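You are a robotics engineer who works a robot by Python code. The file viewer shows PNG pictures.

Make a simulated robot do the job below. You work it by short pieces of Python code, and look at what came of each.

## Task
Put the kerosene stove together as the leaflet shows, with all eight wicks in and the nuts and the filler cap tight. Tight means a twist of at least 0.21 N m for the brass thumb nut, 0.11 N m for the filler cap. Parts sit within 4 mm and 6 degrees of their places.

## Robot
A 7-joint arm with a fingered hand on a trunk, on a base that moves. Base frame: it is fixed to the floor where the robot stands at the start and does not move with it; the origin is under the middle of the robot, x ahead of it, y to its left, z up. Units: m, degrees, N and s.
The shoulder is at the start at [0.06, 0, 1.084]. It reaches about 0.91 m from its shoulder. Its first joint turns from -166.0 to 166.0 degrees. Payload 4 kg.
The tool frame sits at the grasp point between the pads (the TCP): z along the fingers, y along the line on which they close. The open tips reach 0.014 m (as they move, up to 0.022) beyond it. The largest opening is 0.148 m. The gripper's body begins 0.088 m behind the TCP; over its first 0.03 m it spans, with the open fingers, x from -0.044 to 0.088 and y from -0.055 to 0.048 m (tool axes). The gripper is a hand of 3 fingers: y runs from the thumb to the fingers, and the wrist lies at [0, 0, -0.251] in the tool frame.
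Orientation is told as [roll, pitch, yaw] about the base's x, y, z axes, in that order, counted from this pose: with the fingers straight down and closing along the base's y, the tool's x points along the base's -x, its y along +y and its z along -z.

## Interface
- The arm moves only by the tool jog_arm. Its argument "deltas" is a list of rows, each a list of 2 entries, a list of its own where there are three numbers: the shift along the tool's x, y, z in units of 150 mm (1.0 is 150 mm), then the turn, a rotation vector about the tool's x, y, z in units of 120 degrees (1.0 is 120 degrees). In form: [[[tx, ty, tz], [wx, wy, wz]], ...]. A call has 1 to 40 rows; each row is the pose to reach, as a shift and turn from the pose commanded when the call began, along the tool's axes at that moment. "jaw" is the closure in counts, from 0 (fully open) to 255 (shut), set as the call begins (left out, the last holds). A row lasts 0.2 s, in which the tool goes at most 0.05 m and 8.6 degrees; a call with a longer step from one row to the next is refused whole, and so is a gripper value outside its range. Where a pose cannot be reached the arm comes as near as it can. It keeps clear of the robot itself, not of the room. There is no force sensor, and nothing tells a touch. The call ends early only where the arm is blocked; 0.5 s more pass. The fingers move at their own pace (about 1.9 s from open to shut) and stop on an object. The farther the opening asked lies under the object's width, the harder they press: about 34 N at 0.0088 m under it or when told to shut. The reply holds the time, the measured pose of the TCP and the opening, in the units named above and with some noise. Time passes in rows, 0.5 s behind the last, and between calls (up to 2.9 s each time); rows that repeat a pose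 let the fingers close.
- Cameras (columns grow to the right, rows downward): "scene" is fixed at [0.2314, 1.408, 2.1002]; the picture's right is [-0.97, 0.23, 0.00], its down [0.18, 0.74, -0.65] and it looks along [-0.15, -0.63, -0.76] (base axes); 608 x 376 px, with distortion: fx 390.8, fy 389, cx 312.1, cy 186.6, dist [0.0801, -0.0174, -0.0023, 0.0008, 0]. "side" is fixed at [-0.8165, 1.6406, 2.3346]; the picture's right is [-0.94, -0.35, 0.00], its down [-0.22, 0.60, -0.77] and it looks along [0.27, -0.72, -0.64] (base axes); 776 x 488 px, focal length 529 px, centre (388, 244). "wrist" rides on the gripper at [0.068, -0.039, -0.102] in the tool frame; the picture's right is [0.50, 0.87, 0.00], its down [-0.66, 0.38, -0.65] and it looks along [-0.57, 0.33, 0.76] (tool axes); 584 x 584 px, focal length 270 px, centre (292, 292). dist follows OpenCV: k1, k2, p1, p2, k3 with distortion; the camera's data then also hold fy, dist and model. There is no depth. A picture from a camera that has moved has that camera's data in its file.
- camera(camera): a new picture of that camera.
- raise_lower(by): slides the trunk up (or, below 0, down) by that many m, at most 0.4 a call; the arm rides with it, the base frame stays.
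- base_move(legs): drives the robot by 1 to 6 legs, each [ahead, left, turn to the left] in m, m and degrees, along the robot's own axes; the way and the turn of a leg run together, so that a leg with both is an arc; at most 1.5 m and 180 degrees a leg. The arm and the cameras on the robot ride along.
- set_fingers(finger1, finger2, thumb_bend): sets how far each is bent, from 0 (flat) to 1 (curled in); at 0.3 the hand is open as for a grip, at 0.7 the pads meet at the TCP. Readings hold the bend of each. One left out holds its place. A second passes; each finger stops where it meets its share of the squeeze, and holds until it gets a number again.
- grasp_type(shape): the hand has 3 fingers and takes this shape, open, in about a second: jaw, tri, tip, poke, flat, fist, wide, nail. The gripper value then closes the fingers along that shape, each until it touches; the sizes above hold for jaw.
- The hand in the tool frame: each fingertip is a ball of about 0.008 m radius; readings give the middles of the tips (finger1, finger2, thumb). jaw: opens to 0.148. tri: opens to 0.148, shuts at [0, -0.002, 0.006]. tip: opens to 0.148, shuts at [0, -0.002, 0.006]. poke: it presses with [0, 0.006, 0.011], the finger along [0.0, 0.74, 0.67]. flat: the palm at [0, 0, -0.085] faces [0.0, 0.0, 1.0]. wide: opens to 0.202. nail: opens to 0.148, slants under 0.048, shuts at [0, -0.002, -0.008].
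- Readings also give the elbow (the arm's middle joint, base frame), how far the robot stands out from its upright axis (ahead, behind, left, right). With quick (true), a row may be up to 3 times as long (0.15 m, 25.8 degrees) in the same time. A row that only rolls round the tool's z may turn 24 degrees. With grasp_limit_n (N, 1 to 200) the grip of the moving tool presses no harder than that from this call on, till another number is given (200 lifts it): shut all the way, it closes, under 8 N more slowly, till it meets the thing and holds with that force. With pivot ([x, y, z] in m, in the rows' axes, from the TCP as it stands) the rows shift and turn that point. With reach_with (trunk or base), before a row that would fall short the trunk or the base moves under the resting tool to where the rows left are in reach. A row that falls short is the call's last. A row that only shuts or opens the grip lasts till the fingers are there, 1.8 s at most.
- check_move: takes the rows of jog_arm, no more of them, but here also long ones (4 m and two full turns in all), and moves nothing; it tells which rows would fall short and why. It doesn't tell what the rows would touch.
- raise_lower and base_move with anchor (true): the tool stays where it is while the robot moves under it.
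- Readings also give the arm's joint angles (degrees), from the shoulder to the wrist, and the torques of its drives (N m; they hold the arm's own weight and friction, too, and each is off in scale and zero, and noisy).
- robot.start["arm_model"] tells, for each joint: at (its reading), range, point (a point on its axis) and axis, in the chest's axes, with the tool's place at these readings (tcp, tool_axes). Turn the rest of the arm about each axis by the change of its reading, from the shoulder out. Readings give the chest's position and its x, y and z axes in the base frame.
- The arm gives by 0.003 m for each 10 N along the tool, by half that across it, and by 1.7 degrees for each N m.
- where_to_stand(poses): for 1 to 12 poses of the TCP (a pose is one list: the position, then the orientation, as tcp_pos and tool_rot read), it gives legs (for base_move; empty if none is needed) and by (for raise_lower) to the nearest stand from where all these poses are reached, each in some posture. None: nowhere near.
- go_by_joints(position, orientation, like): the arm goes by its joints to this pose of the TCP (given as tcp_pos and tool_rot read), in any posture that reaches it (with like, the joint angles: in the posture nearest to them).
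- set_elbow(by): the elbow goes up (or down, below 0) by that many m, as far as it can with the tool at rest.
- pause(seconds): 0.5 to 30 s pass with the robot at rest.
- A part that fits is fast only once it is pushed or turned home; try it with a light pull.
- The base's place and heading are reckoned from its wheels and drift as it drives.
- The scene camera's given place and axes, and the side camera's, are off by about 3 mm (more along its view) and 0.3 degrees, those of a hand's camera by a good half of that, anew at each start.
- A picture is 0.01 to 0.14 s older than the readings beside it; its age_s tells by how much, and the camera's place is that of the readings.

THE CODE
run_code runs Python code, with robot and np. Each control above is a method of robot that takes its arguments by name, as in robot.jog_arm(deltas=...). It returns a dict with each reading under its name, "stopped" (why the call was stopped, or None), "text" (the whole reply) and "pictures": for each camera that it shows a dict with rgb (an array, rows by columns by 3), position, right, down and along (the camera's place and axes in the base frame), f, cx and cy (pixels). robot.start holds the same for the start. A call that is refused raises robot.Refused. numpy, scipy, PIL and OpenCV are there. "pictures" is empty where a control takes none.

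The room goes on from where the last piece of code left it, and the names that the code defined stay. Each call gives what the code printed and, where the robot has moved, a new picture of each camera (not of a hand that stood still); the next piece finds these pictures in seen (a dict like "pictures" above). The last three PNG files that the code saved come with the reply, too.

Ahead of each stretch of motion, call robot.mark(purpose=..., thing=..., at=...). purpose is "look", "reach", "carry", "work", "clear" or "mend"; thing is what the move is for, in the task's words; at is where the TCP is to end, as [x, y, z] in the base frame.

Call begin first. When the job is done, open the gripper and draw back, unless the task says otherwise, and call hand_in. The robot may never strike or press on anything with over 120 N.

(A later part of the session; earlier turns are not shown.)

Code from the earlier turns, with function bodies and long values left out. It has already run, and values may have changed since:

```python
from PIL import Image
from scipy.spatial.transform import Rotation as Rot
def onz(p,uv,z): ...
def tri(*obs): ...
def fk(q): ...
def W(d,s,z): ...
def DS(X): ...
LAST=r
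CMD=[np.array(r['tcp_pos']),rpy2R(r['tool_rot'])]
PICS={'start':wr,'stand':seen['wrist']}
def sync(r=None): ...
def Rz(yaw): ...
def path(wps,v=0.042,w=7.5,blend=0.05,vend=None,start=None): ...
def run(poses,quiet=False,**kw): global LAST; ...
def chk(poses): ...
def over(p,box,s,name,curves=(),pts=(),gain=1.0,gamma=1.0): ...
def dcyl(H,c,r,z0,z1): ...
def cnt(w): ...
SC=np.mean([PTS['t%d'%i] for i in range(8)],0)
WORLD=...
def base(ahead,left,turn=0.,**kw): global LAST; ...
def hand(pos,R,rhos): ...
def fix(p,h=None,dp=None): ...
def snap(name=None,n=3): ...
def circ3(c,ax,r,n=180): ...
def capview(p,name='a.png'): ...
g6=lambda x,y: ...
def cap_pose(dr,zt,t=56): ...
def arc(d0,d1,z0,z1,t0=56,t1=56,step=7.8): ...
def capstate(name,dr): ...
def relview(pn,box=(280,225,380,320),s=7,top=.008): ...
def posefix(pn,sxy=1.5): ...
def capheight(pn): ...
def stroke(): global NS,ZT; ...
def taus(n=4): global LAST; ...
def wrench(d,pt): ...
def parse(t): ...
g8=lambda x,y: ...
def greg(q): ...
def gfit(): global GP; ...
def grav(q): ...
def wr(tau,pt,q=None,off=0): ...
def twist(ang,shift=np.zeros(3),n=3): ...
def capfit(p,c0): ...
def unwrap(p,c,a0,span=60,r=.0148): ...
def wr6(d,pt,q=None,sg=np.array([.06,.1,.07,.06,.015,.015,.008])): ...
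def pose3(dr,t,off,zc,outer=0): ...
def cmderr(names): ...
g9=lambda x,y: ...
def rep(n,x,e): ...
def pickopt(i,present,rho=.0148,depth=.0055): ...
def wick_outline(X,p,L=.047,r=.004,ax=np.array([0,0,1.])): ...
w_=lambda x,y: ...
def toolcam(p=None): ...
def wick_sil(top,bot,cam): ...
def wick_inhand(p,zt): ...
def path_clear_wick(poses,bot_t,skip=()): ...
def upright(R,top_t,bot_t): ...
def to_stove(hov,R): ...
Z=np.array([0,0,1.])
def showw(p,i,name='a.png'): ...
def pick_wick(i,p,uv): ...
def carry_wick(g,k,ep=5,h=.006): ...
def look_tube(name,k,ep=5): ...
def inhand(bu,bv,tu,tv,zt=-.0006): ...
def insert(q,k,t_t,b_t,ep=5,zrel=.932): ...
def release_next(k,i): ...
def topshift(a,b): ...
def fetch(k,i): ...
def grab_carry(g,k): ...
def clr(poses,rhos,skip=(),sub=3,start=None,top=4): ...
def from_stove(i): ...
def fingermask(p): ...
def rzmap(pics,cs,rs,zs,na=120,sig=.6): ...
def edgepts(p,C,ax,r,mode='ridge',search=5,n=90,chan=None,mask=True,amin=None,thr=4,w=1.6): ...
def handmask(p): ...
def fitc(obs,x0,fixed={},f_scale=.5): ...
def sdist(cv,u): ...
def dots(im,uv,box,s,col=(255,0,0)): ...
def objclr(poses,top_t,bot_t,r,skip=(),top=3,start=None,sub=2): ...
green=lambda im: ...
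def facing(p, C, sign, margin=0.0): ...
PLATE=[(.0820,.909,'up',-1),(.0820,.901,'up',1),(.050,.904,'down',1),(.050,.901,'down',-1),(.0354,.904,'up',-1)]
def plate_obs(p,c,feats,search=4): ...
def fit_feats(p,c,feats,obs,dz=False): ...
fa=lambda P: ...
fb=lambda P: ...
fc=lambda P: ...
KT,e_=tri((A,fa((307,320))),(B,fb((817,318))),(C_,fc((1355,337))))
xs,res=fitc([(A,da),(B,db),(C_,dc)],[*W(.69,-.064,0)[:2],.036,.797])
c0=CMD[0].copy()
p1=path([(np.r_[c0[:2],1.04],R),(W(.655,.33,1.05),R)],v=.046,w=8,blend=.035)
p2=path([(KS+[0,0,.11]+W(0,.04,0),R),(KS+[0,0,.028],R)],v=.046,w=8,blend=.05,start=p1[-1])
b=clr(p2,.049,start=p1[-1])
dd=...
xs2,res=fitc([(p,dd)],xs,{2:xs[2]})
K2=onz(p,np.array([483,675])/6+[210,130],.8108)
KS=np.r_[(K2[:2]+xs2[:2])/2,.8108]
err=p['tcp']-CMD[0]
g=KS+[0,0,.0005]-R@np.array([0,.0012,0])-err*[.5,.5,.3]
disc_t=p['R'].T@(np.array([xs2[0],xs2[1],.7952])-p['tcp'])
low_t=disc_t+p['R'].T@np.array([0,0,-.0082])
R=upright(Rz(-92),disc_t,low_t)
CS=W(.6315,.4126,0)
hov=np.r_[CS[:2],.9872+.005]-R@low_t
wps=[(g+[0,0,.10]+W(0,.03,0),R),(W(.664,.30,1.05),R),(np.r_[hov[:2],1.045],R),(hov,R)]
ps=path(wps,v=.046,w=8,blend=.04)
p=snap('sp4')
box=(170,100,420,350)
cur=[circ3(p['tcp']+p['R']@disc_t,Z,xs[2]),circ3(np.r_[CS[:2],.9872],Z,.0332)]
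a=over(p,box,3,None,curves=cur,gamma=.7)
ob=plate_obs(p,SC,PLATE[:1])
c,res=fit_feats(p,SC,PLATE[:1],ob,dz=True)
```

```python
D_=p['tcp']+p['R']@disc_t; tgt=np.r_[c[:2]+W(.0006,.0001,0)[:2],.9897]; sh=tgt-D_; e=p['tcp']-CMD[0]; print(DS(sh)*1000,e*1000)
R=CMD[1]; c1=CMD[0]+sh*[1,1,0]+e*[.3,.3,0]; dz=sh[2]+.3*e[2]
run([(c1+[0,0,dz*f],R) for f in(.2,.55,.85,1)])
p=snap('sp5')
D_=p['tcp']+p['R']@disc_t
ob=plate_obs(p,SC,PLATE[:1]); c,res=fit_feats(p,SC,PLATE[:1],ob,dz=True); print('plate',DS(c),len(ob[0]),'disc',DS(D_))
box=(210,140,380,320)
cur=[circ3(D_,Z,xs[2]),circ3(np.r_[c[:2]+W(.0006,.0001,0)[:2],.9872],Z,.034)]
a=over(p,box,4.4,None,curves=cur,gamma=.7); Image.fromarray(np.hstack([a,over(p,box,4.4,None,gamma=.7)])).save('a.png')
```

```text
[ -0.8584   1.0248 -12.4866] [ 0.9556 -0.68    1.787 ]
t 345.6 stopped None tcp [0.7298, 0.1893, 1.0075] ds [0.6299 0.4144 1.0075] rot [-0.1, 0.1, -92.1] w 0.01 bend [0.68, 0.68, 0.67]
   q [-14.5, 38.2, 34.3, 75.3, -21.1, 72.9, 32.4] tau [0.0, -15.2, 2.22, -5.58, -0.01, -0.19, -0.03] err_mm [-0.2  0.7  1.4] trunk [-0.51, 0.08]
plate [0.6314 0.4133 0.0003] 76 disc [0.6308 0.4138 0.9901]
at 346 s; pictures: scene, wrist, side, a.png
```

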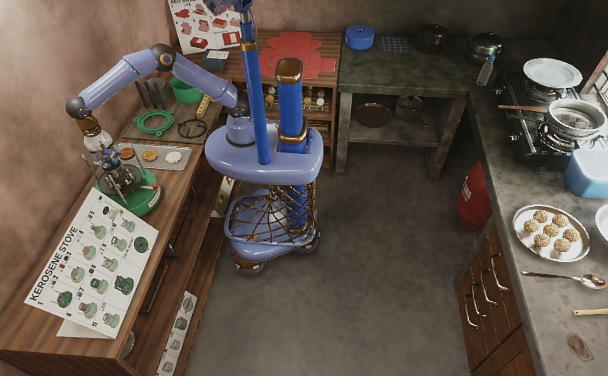

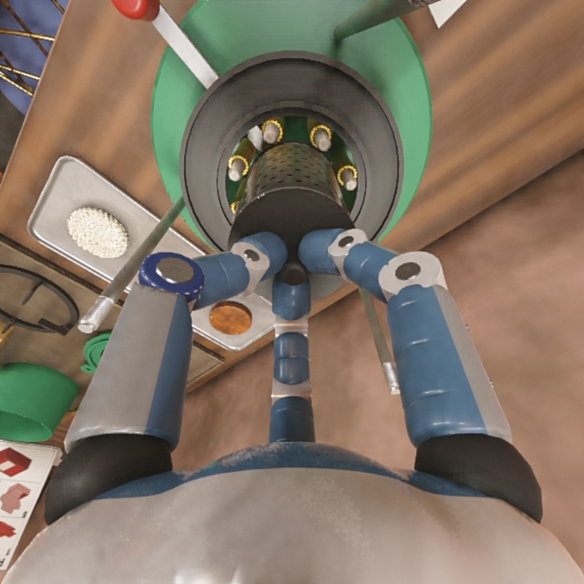

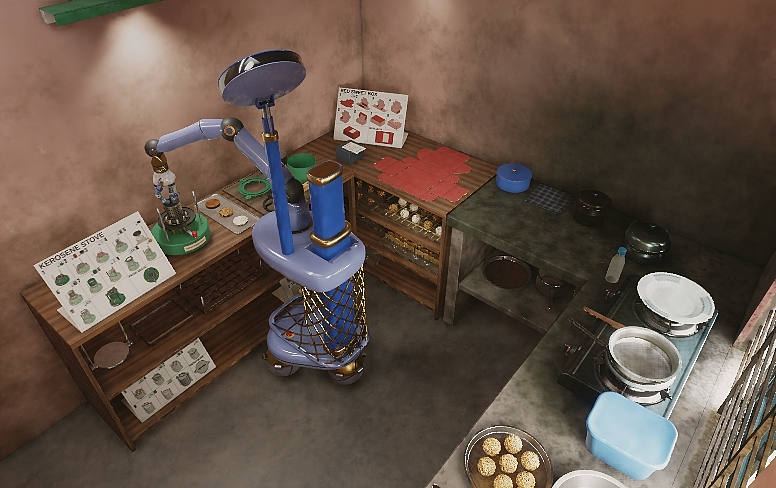

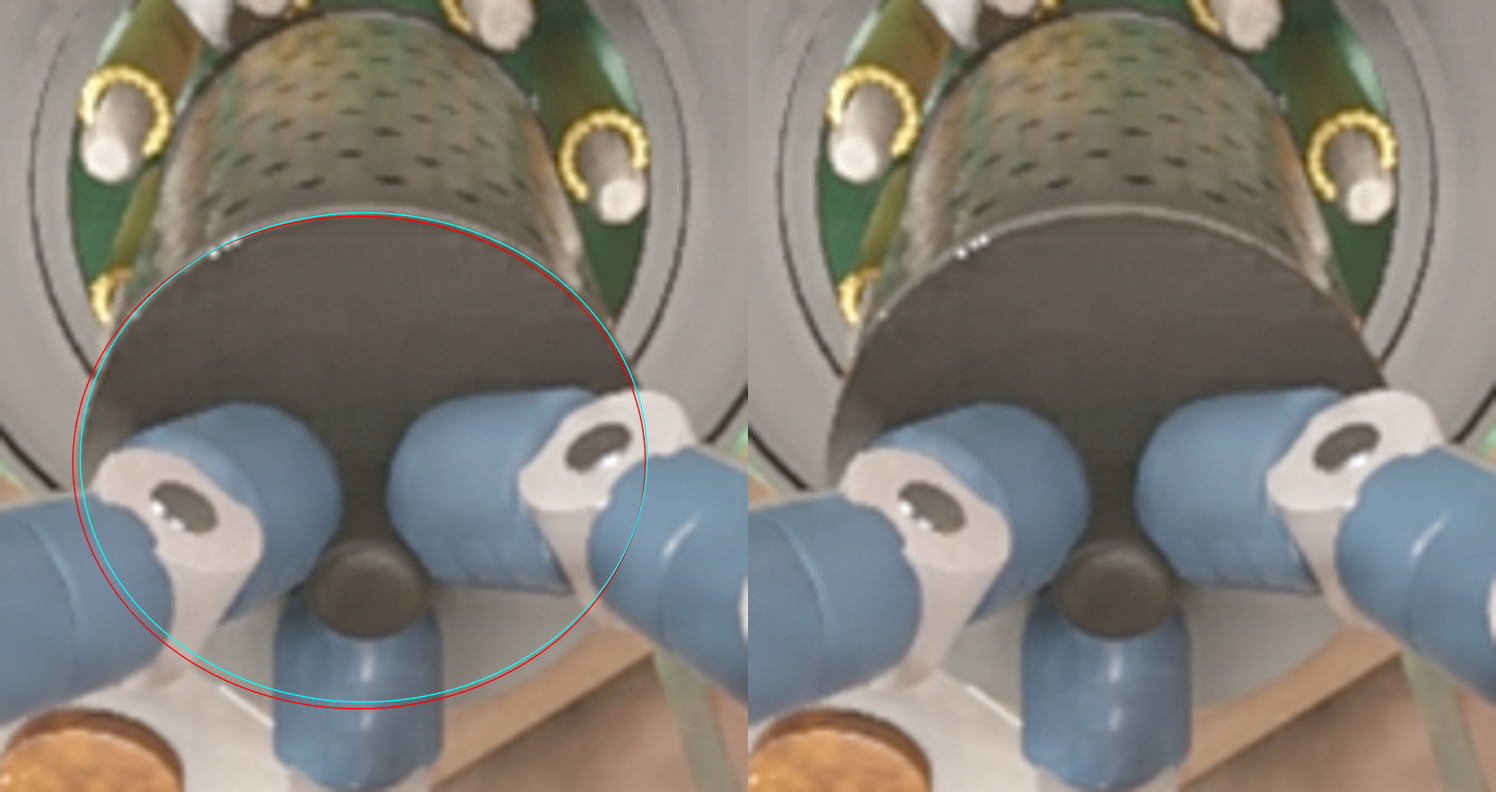

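```python
robot.mark(purpose='clear',thing='flame spreader',at=(CMD[0]+[0,0,.04]).tolist())
run([(CMD[0].copy(),CMD[1])],jaw=cnt(.028))
p=snap('sp6')
a=over(p,box,4.4,None,curves=cur,gamma=.7); Image.fromarray(np.hstack([a,over(p,box,4.4,None,gamma=.7)])).save('a.png')
# outer sleeve from older pictures
O_=W(.743,-.271,.876); ims=[]
for n,bx in [('w8a',(450,290,584,424)),('w6a',(300,325,434,459)),('is1',(270,295,404,429))]:
    ims.append(over(fix(PICS[n]),bx,4,None,gamma=.8,curves=[circ3(O_,Z,.054),circ3(np.r_[O_[:2],.787],Z,.054)]))
Image.fromarray(np.hstack(ims)).save('b.png')
```

```text
t 347.1 stopped None tcp [0.7293, 0.1898, 1.0073] ds [0.6292 0.4147 1.0073] rot [-0.1, 0.1, -92.1] w 0.0316 bend [0.64, 0.65, 0.62]
   q [-14.5, 38.2, 34.2, 75.3, -21.1, 72.9, 32.3] tau [0.05, -16.34, 2.44, -5.75, -0.01, -0.08, 0.03] err_mm [-0.7  1.2  1.2] trunk [-0.51, 0.08]
at 347 s; pictures: scene, wrist, side, a.png, b.png
```

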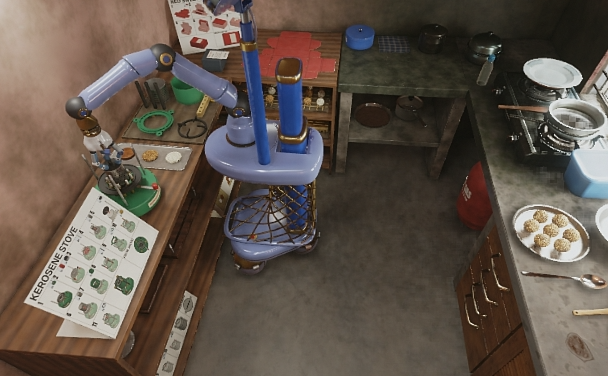

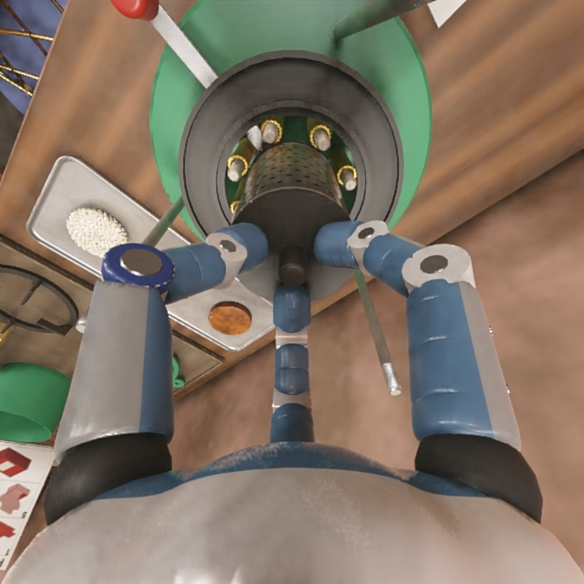

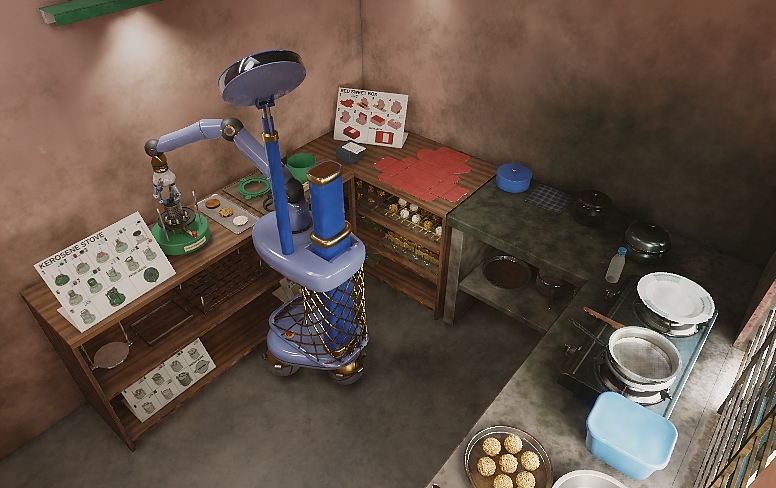

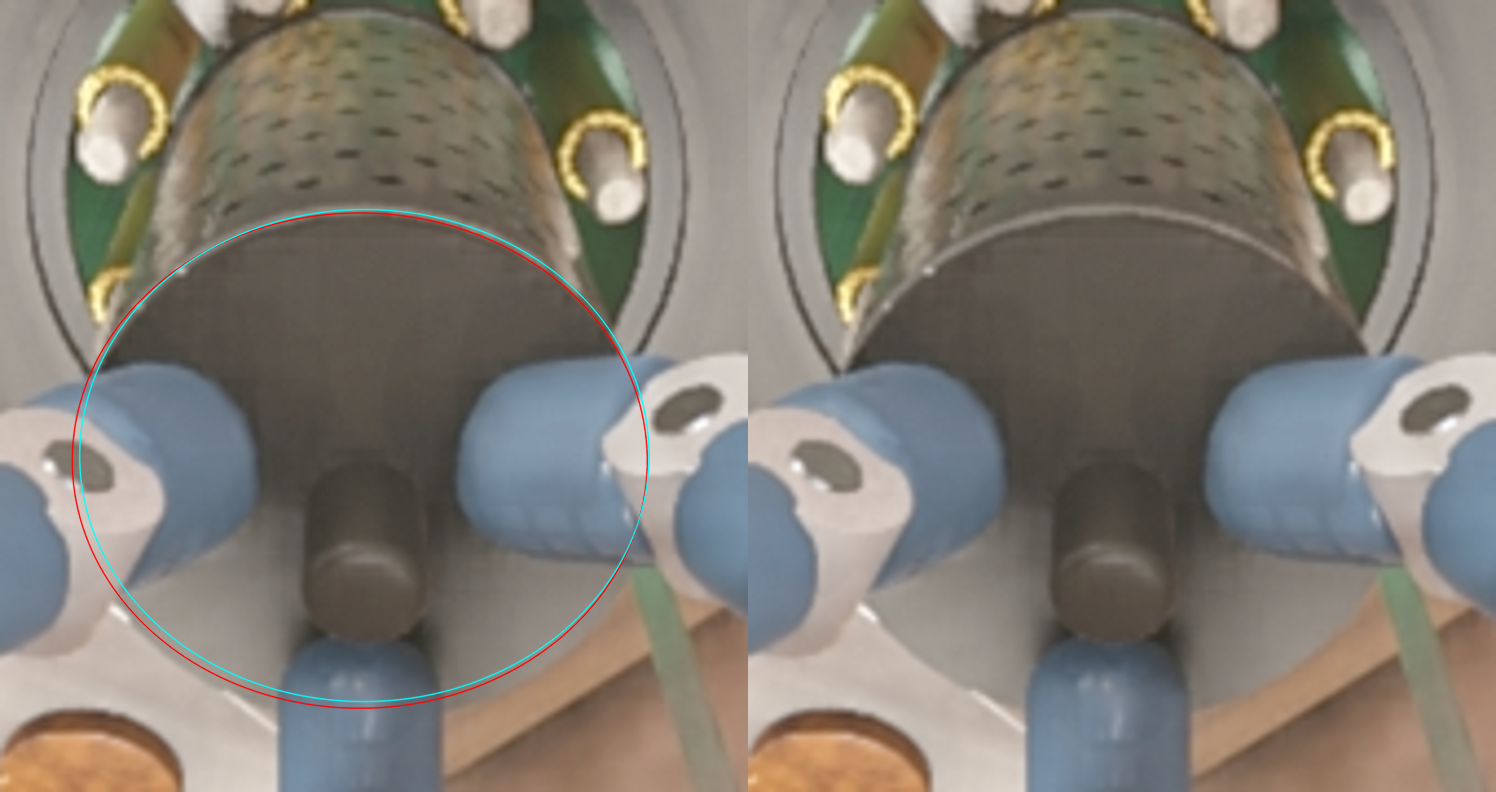

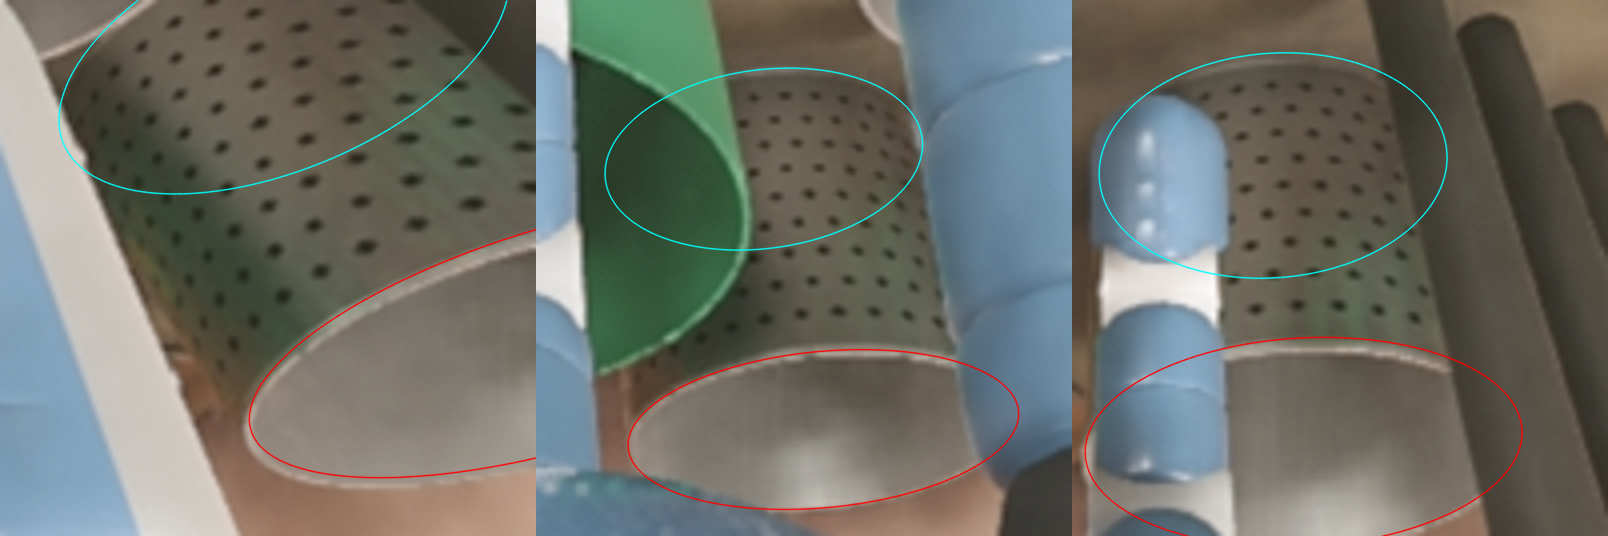

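```python
WORLD['spreader']=(SC.copy(),.034,.98,.990); WORLD['sknob']=(SC.copy(),.007,.98,1.006)
O_=W(.744,-.273,.876)
for it in range(2):
    obs=[]
    for n in ['w8a','w8b','w6a','is1','is2','w3a','w7a','w7b']:
        q=fix(PICS[n]); u=edgepts(q,O_,Z,.054,search=4-it,thr=9,n=120,w=1.4)
        if len(u): obs.append((q,u))
    xo,res=fitc(obs,[O_[0],O_[1],.054,O_[2]]); print(DS([xo[0],xo[1],xo[3]]),xo[2],np.median(np.abs(res)),[len(u) for _,u in obs]); O_=np.array([xo[0],xo[1],xo[3]])
SP=[W(.794,-.192,.94),W(.746,-.192,.94),W(.697,-.19,.94)]
def sp_curves(q,r=.008):
    out=[]
    for X in SP:
        v=np.cross(Z,X-q['position']); v/=np.linalg.norm(v); B=np.r_[X[:2],.787]
        out.append(np.vstack([circ3(X,Z,r),[X+v*r,B+v*r],circ3(B,Z,r),[B-v*r,X-v*r]]))
    return out
ims=[]
for n,bx in [('is1',(310,260,450,460)),('w7a',(444,280,584,480)),('sp1',(150,290,290,490))]:
    q=fix(PICS[n]); ims.append(over(q,bx,3.7,None,gamma=.7,curves=sp_curves(q)))
Image.fromarray(np.hstack(ims)).save('b.png')
ims=[]
for n,bx in [('cap1',(0,130,200,330)),('cap5',(0,200,200,400)),('mat1',(200,210,400,410))]:
    q=fix(PICS[n]); ims.append(over(q,bx,2.6,None,gamma=.7,curves=sp_curves(q)))
Image.fromarray(np.hstack(ims)).save('a.png')
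```

```text
[ 0.7438 -0.2737  0.8766] 0.05366250803232841 0.5134752717276896 [31, 19, 30, 36, 15, 43, 1]
[ 0.7436 -0.2736  0.8766] 0.053591927414065425 0.5738981895686394 [33, 19, 30, 36, 15, 44]
at 347 s; pictures: b.png, a.png
```

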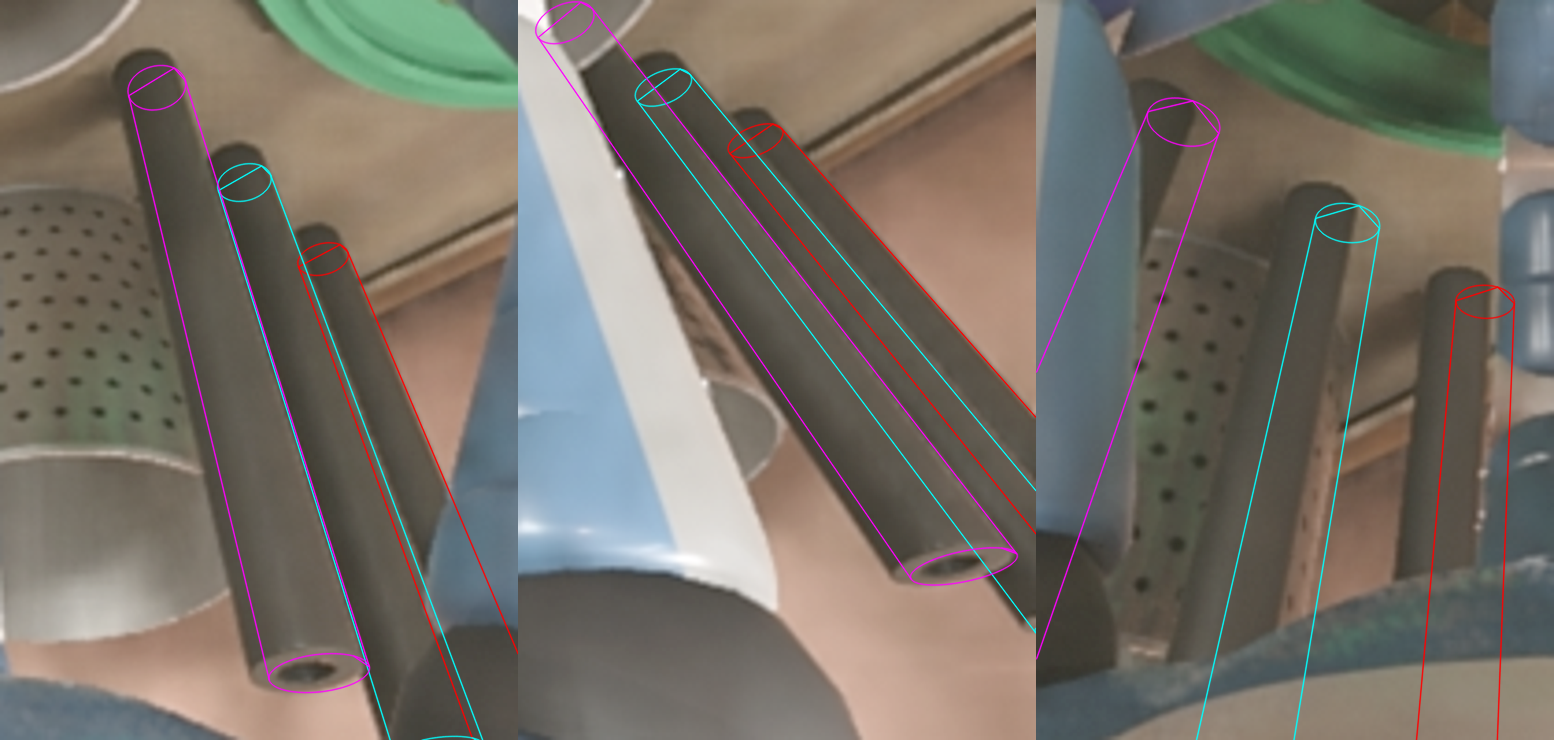

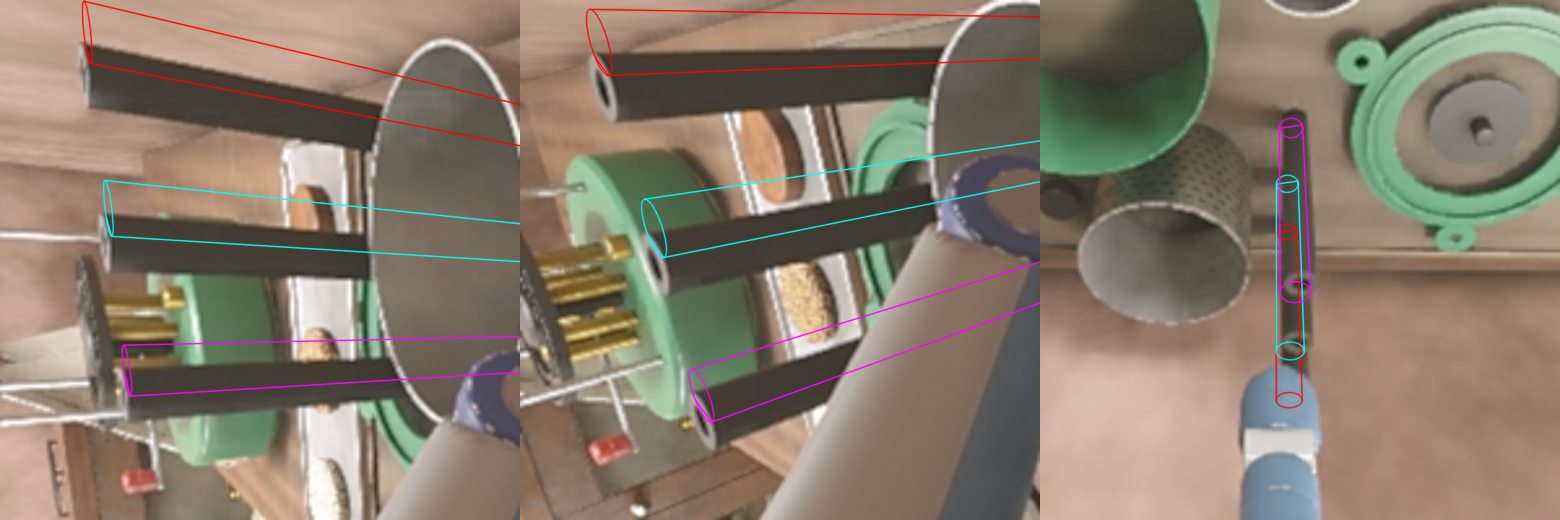

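```python
A,B,C_=[fix(PICS[n]) for n in('is1','w7a','sp1')]
T3,e_=tri((A,np.array([309,671])/3.7+[310,260]),(B,np.array([951-518,566])/3.7+[444,280])); print(DS(T3),e_)
def basept(q,uv,r=.009):
    X=onz(q,np.array(uv),.787); v=X-q['position']; v[2]=0; return X+v/np.linalg.norm(v)*r
for nm,q,uv in [('3',A,np.array([141,49])/3.7+[310,260]),('2',A,np.array([232,144])/3.7+[310,260]),('1',A,np.array([314,225])/3.7+[310,260]),('2',C_,np.array([1321-1036,182])/3.7+[150,290]),('1',C_,np.array([1459-1036,267])/3.7+[150,290]),('2',B,np.array([648-518,55])/3.7+[444,280]),('1',B,np.array([742-518,111])/3.7+[444,280])]:
    print(nm,DS(basept(q,uv)).round(4))
for q4 in (10,20,30,35,40,45,50,60):
    t,R_,pts,ax=fk(np.array([0,30,0,q4,0,60,0.])); print(q4,np.linalg.norm(t-R_[:,2]*.251-pts[1]).round(4))
print(LAST['chest position'],DS(np.array(LAST['chest position'])))
```

```text
[ 0.6967 -0.1914  0.9394] [0.0001, 0.0001]
3 [ 0.691  -0.1889  0.787 ]
2 [ 0.7382 -0.189   0.787 ]
1 [ 0.786  -0.1883  0.787 ]
2 [ 0.7359 -0.1918  0.787 ]
1 [ 0.7837 -0.1922  0.787 ]
2 [ 0.7384 -0.1877  0.787 ]
1 [ 0.7859 -0.1876  0.787 ]
10 0.6637
20 0.6625
30 0.6563
35 0.6513
40 0.6451
45 0.6376
50 0.629
60 0.6081
[0.1598, 0.055, 1.075] [0.1335 0.1036 1.075 ]
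at 347 s; pictures: none, as the robot has not moved
```

```python
robot.mark(purpose='reach',thing='outer sleeve',at=(O_-[0,0,.008]).tolist())
c_before=CMD[0].copy(); R_before=CMD[1].copy()
r=robot.raise_lower(by=.065); LAST=r; print(r['text'])
sync(r); print(DS(CMD[0]-c_before))
r=base(0,-.07)
print(DS(CMD[0]-c_before), np.degrees(Rot.from_matrix(CMD[1]@R_before.T).as_rotvec()))
p=snap('sp7'); 
ob=plate_obs(p,SC,PLATE[:1],search=6); c,res=fit_feats(p,SC,PLATE[:1],ob,dz=True); print('plate',DS(c),len(ob[0]),np.median(np.abs(res)))
over(p,(150,0,450,260),3.5,'a.png',curves=[circ3(np.r_[c[:2],.909],Z,.0816),circ3(np.r_[c[:2],.990],Z,.0336),circ3(np.r_[c[:2],1.006],Z,.0065)])
```

```text
clock: 348.5
tcp_pos: [0.7301, 0.1891, 1.071]
tool_rot: [-0.1, 0.1, -92.1]
width: 0.0271
shape: jaw
bend: [0.62, 0.63, 0.63]
fingertips: [[0.0191, 0.011, 0.0063], [-0.0191, 0.0103, 0.0063], [0.0, -0.0221, 0.0061]]
joint angles: [-14.3, 38.3, 34.7, 75.0, -21.4, 73.3, 32.5]
joint torques: [-0.13, -16.99, 3.04, -6.17, 0.08, 0.04, -0.04]
elbow: [0.4486, 0.0415, 1.385]
trunk travel left (down, up): [-0.575, 0.015]
robot x, y, heading: [0.1604, 0.0573, -18.7]
stands out: [0.551, 0.331, 0.391, 0.297]
chest position: [0.1581, 0.0558, 1.1367]
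chest axes: [[0.9459, -0.3244, -0.0001], [0.3244, 0.9459, -0.0002], [0.0002, 0.0001, 1.0]]
[-0.0001  0.0005  0.0649]
base [0.1372, -0.0069, -18.9] [0.1321 0.0377 0.    ] stopped None
t 349.6 stopped None tcp [0.7074, 0.1243, 1.0713] ds [0.6296 0.3456 1.0713] rot [-0.1, 0.1, -92.1] w 0.0271 bend [0.62, 0.63, 0.63]
   q [-14.3, 38.3, 34.7, 75.0, -21.4, 73.3, 32.4] tau [0.32, -16.28, 2.21, -6.17, -0.06, 0.07, 0.03] err_mm [0. 0. 0.] trunk [-0.572, 0.018]
[-0.0007 -0.0681  0.0652] [-0.0599 -0.0349 -0.0999]
plate [0.6304 0.4129 0.0003] 75 0.07973907480748726
at 350 s; pictures: scene, wrist, side, a.png
```

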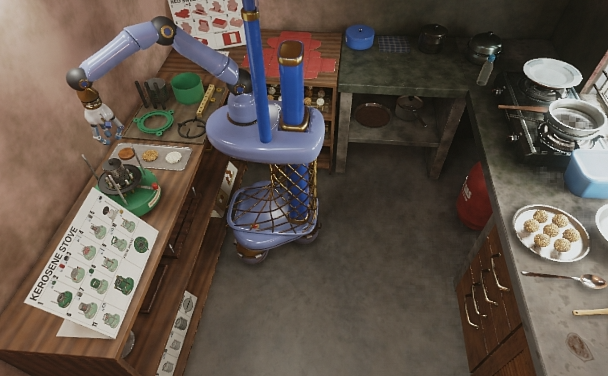

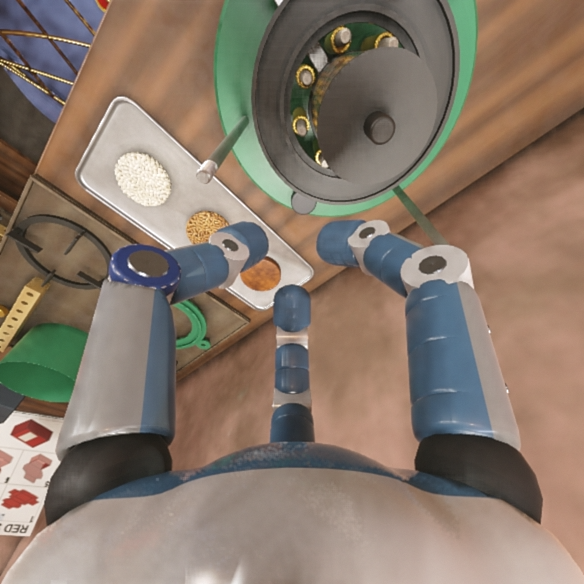

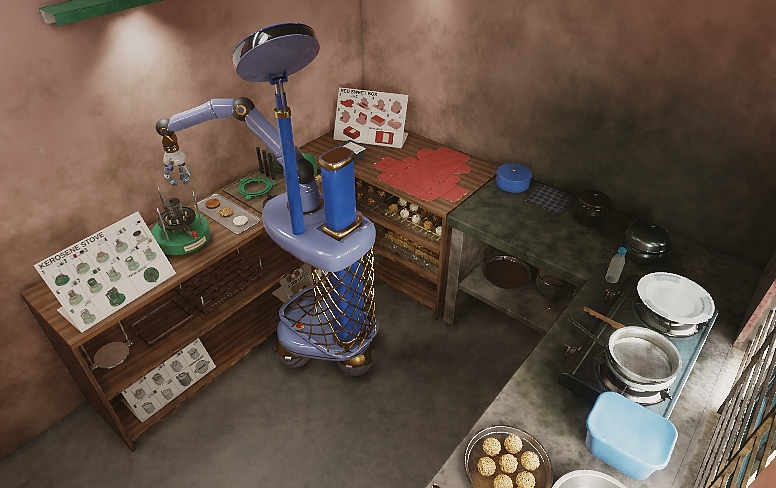

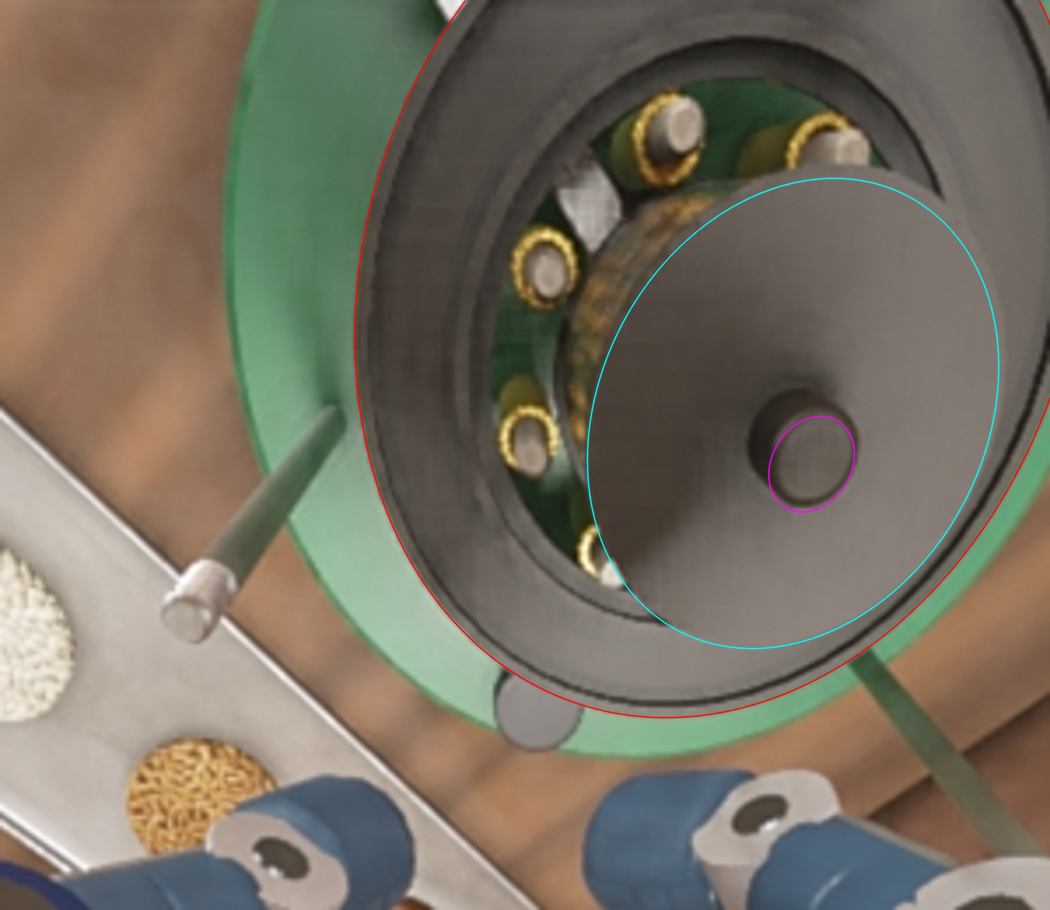

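```python
SP=[W(.787,-.190,.942),W(.739,-.190,.942),W(.692,-.190,.942)]
for i,X in enumerate(SP): WORLD['sp%d'%(i+1)]=(X,.012,.787,.944)
WORLD['outer']=(O_.copy(),.0545,.787,.8766)
Wd={k:v for k,v in WORLD.items() if k!='outer'}
for y in np.arange(-170,21,10.):
    H=hand(O_-[0,0,.008],Rz(y),.069); a=min((dcyl(H,*v),k) for k,v in Wd.items()); wl=(0.838-DS(H[:,:3])[:,0]-H[:,3]).min()
    H=hand(np.r_[SC[:2],.904+.0896-.008],Rz(y),.069); b=min((dcyl(H,*v),k) for k,v in Wd.items() if k[:3]=='rod')
    print(y,a[1],round(a[0],4),'wall',round(wl,4),b[1],round(b[0],4))
for rho in(.0615,.082):
    H=hand(np.zeros(3),np.eye(3),rho); print(np.c_[np.hypot(H[:27,0],H[:27,1]),H[:27,2]].round(3)[8::3].tolist()); print(np.c_[np.hypot(H[54:81,0],H[54:81,1]),H[54:81,2]].round(3)[8::3].tolist())
```

```text
-170.0 sp3 0.008 wall 0.0114 rodA 0.0108
-160.0 sp3 0.0094 wall 0.0122 rodA 0.0162
-150.0 sp2 0.0158 wall 0.0153 rodA 0.0263
-140.0 sp2 0.0146 wall 0.0204 rodA 0.0383
-130.0 sp2 0.0146 wall 0.0274 rodA 0.0509
-120.0 sp1 0.0069 wall 0.0361 rodB 0.0524
-110.0 sp1 -0.0001 wall 0.0444 rodB 0.0516
-100.0 sp1 0.001 wall 0.0385 rodB 0.0536
-90.0 sp2 -0.0 wall 0.0293 rodA 0.0458
-80.0 sp2 -0.0098 wall 0.0219 rodA 0.0334
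-70.0 sp2 -0.0089 wall 0.0163 rodA 0.0219
-60.0 sp2 0.0015 wall 0.0128 rodB 0.0133
-50.0 sp3 0.0036 wall 0.0114 rodB 0.0108
-40.0 sp3 0.0053 wall 0.0122 rodA 0.0162
-30.0 sp3 0.0135 wall 0.0153 rodB 0.0263
-20.0 sp3 0.0247 wall 0.0204 rodB 0.0383
-10.0 sp1 0.0179 wall 0.0274 rodB 0.0509
0.0 sp1 0.0069 wall 0.0361 rodC 0.0524
10.0 sp1 -0.0001 wall 0.0444 rodC 0.0516
20.0 green -0.0012 wall 0.0413 rodC 0.0536
[[0.058, -0.064], [0.065, -0.053], [0.068, -0.041], [0.068, -0.028], [0.068, -0.016], [0.065, -0.005], [0.061, 0.006]]
[[0.056, -0.063], [0.062, -0.051], [0.064, -0.04], [0.063, -0.029], [0.063, -0.018], [0.062, -0.006], [0.062, 0.006]]
[[0.056, -0.063], [0.063, -0.051], [0.068, -0.039], [0.072, -0.028], [0.076, -0.016], [0.079, -0.005], [0.082, 0.006]]
[[0.056, -0.064], [0.063, -0.052], [0.068, -0.041], [0.073, -0.03], [0.077, -0.019], [0.08, -0.006], [0.082, 0.006]]
at 350 s; pictures: none, as the robot has not moved
```

```python
R=Rz(-136)
ps=path([(W(.70,-.05,1.04),Rz(-125)),(O_+[0,0,.10]+W(-.015,0,0),R),(O_+[0,0,.026],R)],v=.046,w=8,blend=.06)
assert clr(ps,.070)>.008; chk(ps)
run(ps,jaw=cnt(.124))
p=snap('os1')
u=edgepts(p,O_,Z,.0536,search=6,thr=9,n=120); xo2,res=fitc([(p,u)],xo,{2:.0536}); print(DS([xo2[0],xo2[1],xo2[3]]),np.median(np.abs(res)),len(u))
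box=(150,100,440,390); im=over(p,box,3.5,None,curves=[circ3(np.array([xo2[0],xo2[1],xo2[3]]),Z,xo2[2]),circ3(np.array([xo2[0],xo2[1],.787]),Z,xo2[2]+.0008)],gamma=.8); Image.fromarray(dots(im,u,box,3.5,(0,0,255))).save('a.png')
```

```text
clear [('outer', 0.0168), ('sp1', 0.0185), ('wall', 0.0195), ('sp3', 0.0304)]
every row is in reach
fingertips at the last pose, as now bent (base frame): [[0.637, -0.495, 0.896], [0.61, -0.521, 0.896], [0.6, -0.484, 0.896]]
t 353.4 stopped None tcp [0.6159, -0.5003, 0.9032] ds [ 0.7443 -0.2751  0.9032] rot [-0.2, -0.1, -136.1] w 0.1246 bend [0.36, 0.36, 0.37]
   q [34.8, 65.9, 14.7, 47.7, -14.6, 68.1, 4.0] tau [-0.27, -21.47, 1.45, -5.76, -0.02, -0.07, 0.03] err_mm [ 0.2 -1.6  0.6] trunk [-0.572, 0.018]
[ 0.7433 -0.2745  0.8765] 0.08256678613885152 120
at 353 s; pictures: scene, wrist, side, a.png
```

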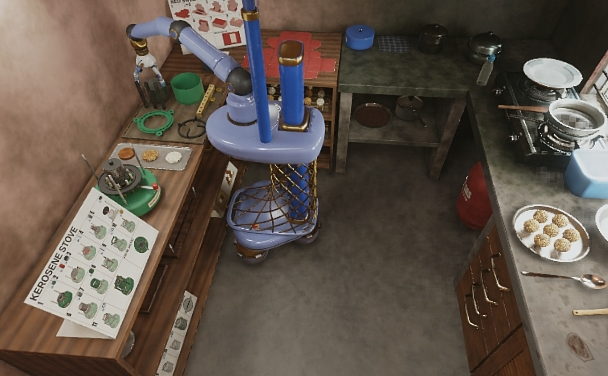

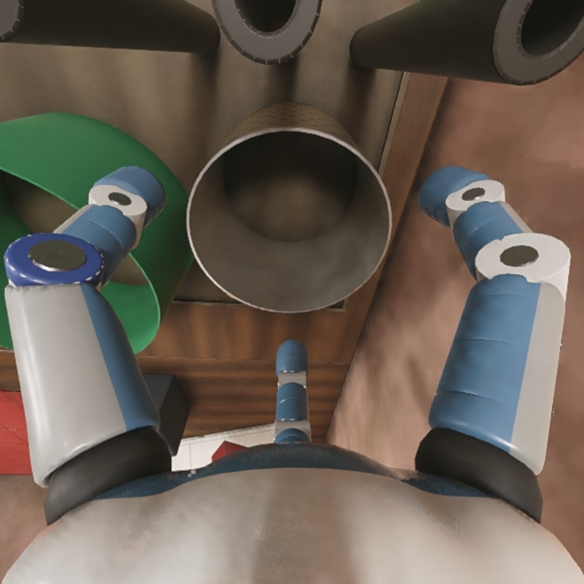

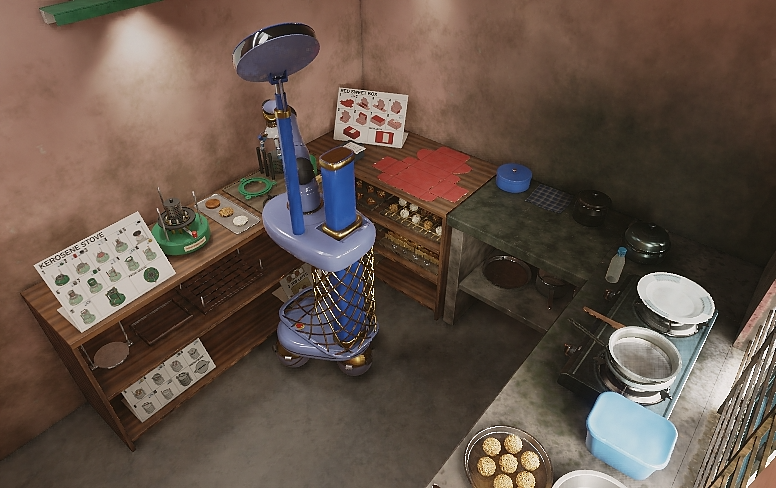

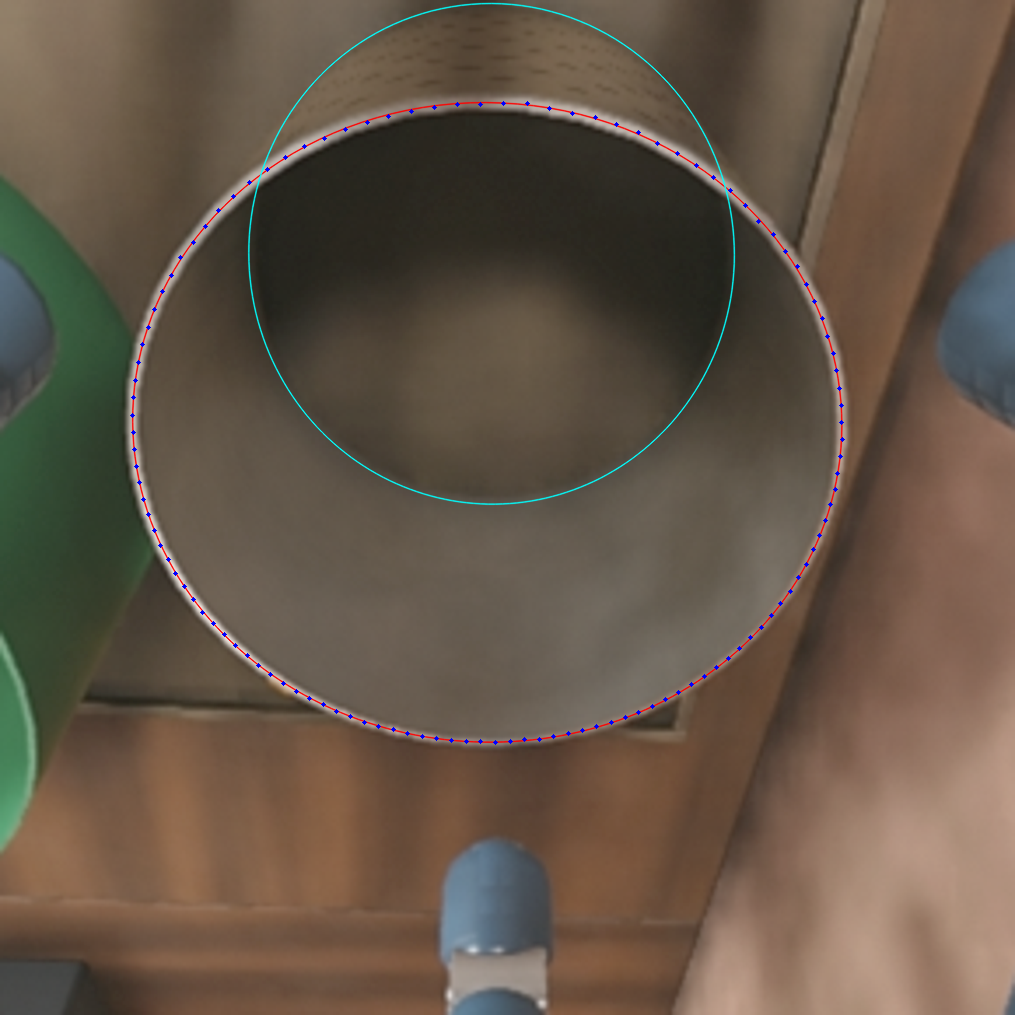

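```python
s2=np.array([(213.5,5),(224,38),(245,58),(268,63),(295,55),(314,30),(321.5,5)])
for r_ in(.008,.009,.0095):
    xx,res=fitc([(p,s2)],[*SP[1][:2],r_,.942],{2:r_}); print(r_,DS([xx[0],xx[1],xx[3]]),res.round(1))
SP=[W(.7895,-.1905,.941),W(.742,-.1905,.941),W(.6945,-.1905,.941)]
over(p,(0,0,584,110),2.6,'a.png',curves=sp_curves(p,.009),gamma=.7); over(p,(0,0,584,110),2.6,'b.png',gamma=.7)
```

```text
0.008 [ 0.7372 -0.1915  0.9483] [ 0.1 -3.4 -2.   0.9 -0.1 -0.1  0.1]
0.009 [ 0.7365 -0.1907  0.9439] [ 4.2 -0.3  0.1  1.9 -0.1 -0.2  0.2]
0.0095 [ 0.7363 -0.1903  0.9405] [ 4.2 -0.3  0.1  1.9 -0.1 -0.2  0.2]
at 353 s; pictures: a.png, b.png
```

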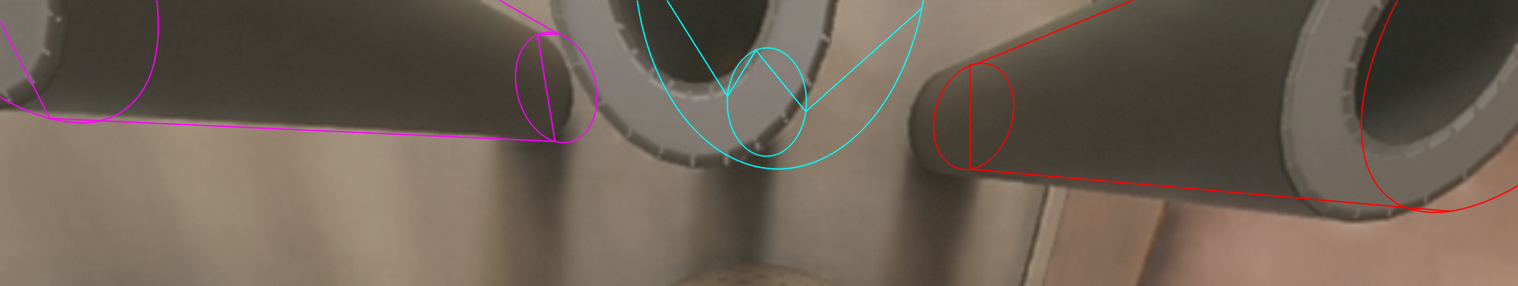

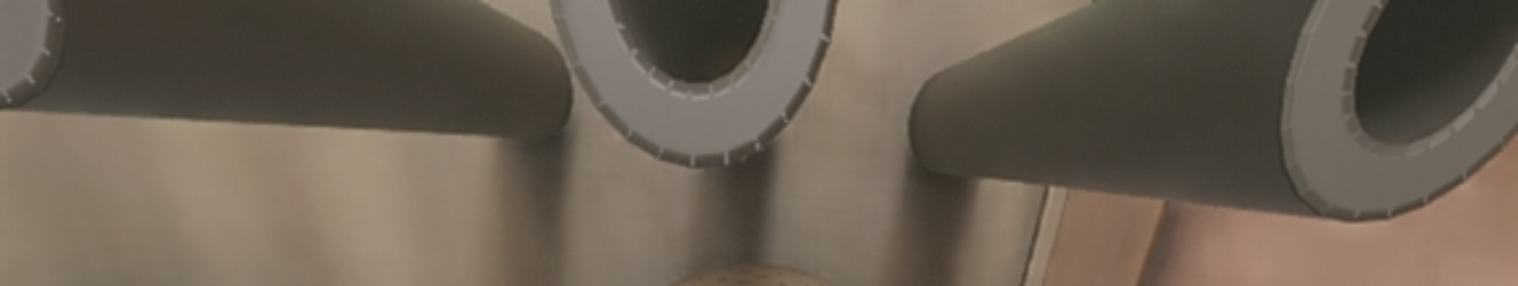

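```python
SP=[W(.7845,-.1907,.943),W(.7365,-.1907,.943),W(.6890,-.1900,.943)]
for i,X in enumerate(SP): WORLD['sp%d'%(i+1)]=(X,.0095,.787,.944)
CO=np.array([xo2[0],xo2[1],.8765]); RO=.0536; HO=.0895
R=CMD[1]; err=p['tcp']-CMD[0]; print(err*1000)
g=CO-[0,0,.004]-R@np.array([0,.0012,0])-err*[.4,.4,.3]
WORLD.pop('outer')
ps=path([(g,R)],v=.016); clr(ps,.070)
run(ps,quiet=True); run([(g,R)]*2,jaw=255,grasp_limit_n=12)
p=snap('os2'); print(p['tips'])
u=edgepts(p,CO,Z,RO,search=6,thr=9,n=120); y,res=fitc([(p,u)],[CO[0],CO[1],RO,CO[2]],{2:RO}); print(DS([y[0],y[1],y[3]]),np.median(np.abs(res)), p['R'].T@(np.array([y[0],y[1],y[3]])-p['tcp']))
box=(140,100,440,390); im=over(p,box,3.5,None,curves=[circ3(np.array([y[0],y[1],y[3]]),Z,y[2]),circ3(np.array([y[0],y[1],.787]),Z,y[2]+.0008)],gamma=.8); Image.fromarray(dots(im,u,box,3.5,(0,0,255))).save('a.png')
```

```text
[ 0.2708 -1.776   0.4692]
clear [('sp2', 0.0184), ('wall', 0.0197), ('green', 0.0266), ('sp1', 0.027)]
t 356.1 stopped None tcp [0.615, -0.4991, 0.8723] ds [ 0.743  -0.2743  0.8723] rot [-0.1, -0.1, -136.1] w 0.103 bend [0.42, 0.43, 0.41]
   q [34.8, 68.1, 14.2, 48.9, -14.7, 64.7, 4.1] tau [0.03, -22.52, 1.24, -5.88, 0.0, -0.05, 0.03] err_mm [ 0.8 -1.3 -0.1] trunk [-0.572, 0.018]
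[[0.0525, 0.0301, 0.0064], [-0.0503, 0.0287, 0.0057], [0.0, -0.0614, 0.0055]]
[ 0.7429 -0.2742  0.876 ] 0.1500700947078816 [-0.      0.0002 -0.004 ]
at 356 s; pictures: scene, wrist, side, a.png
```

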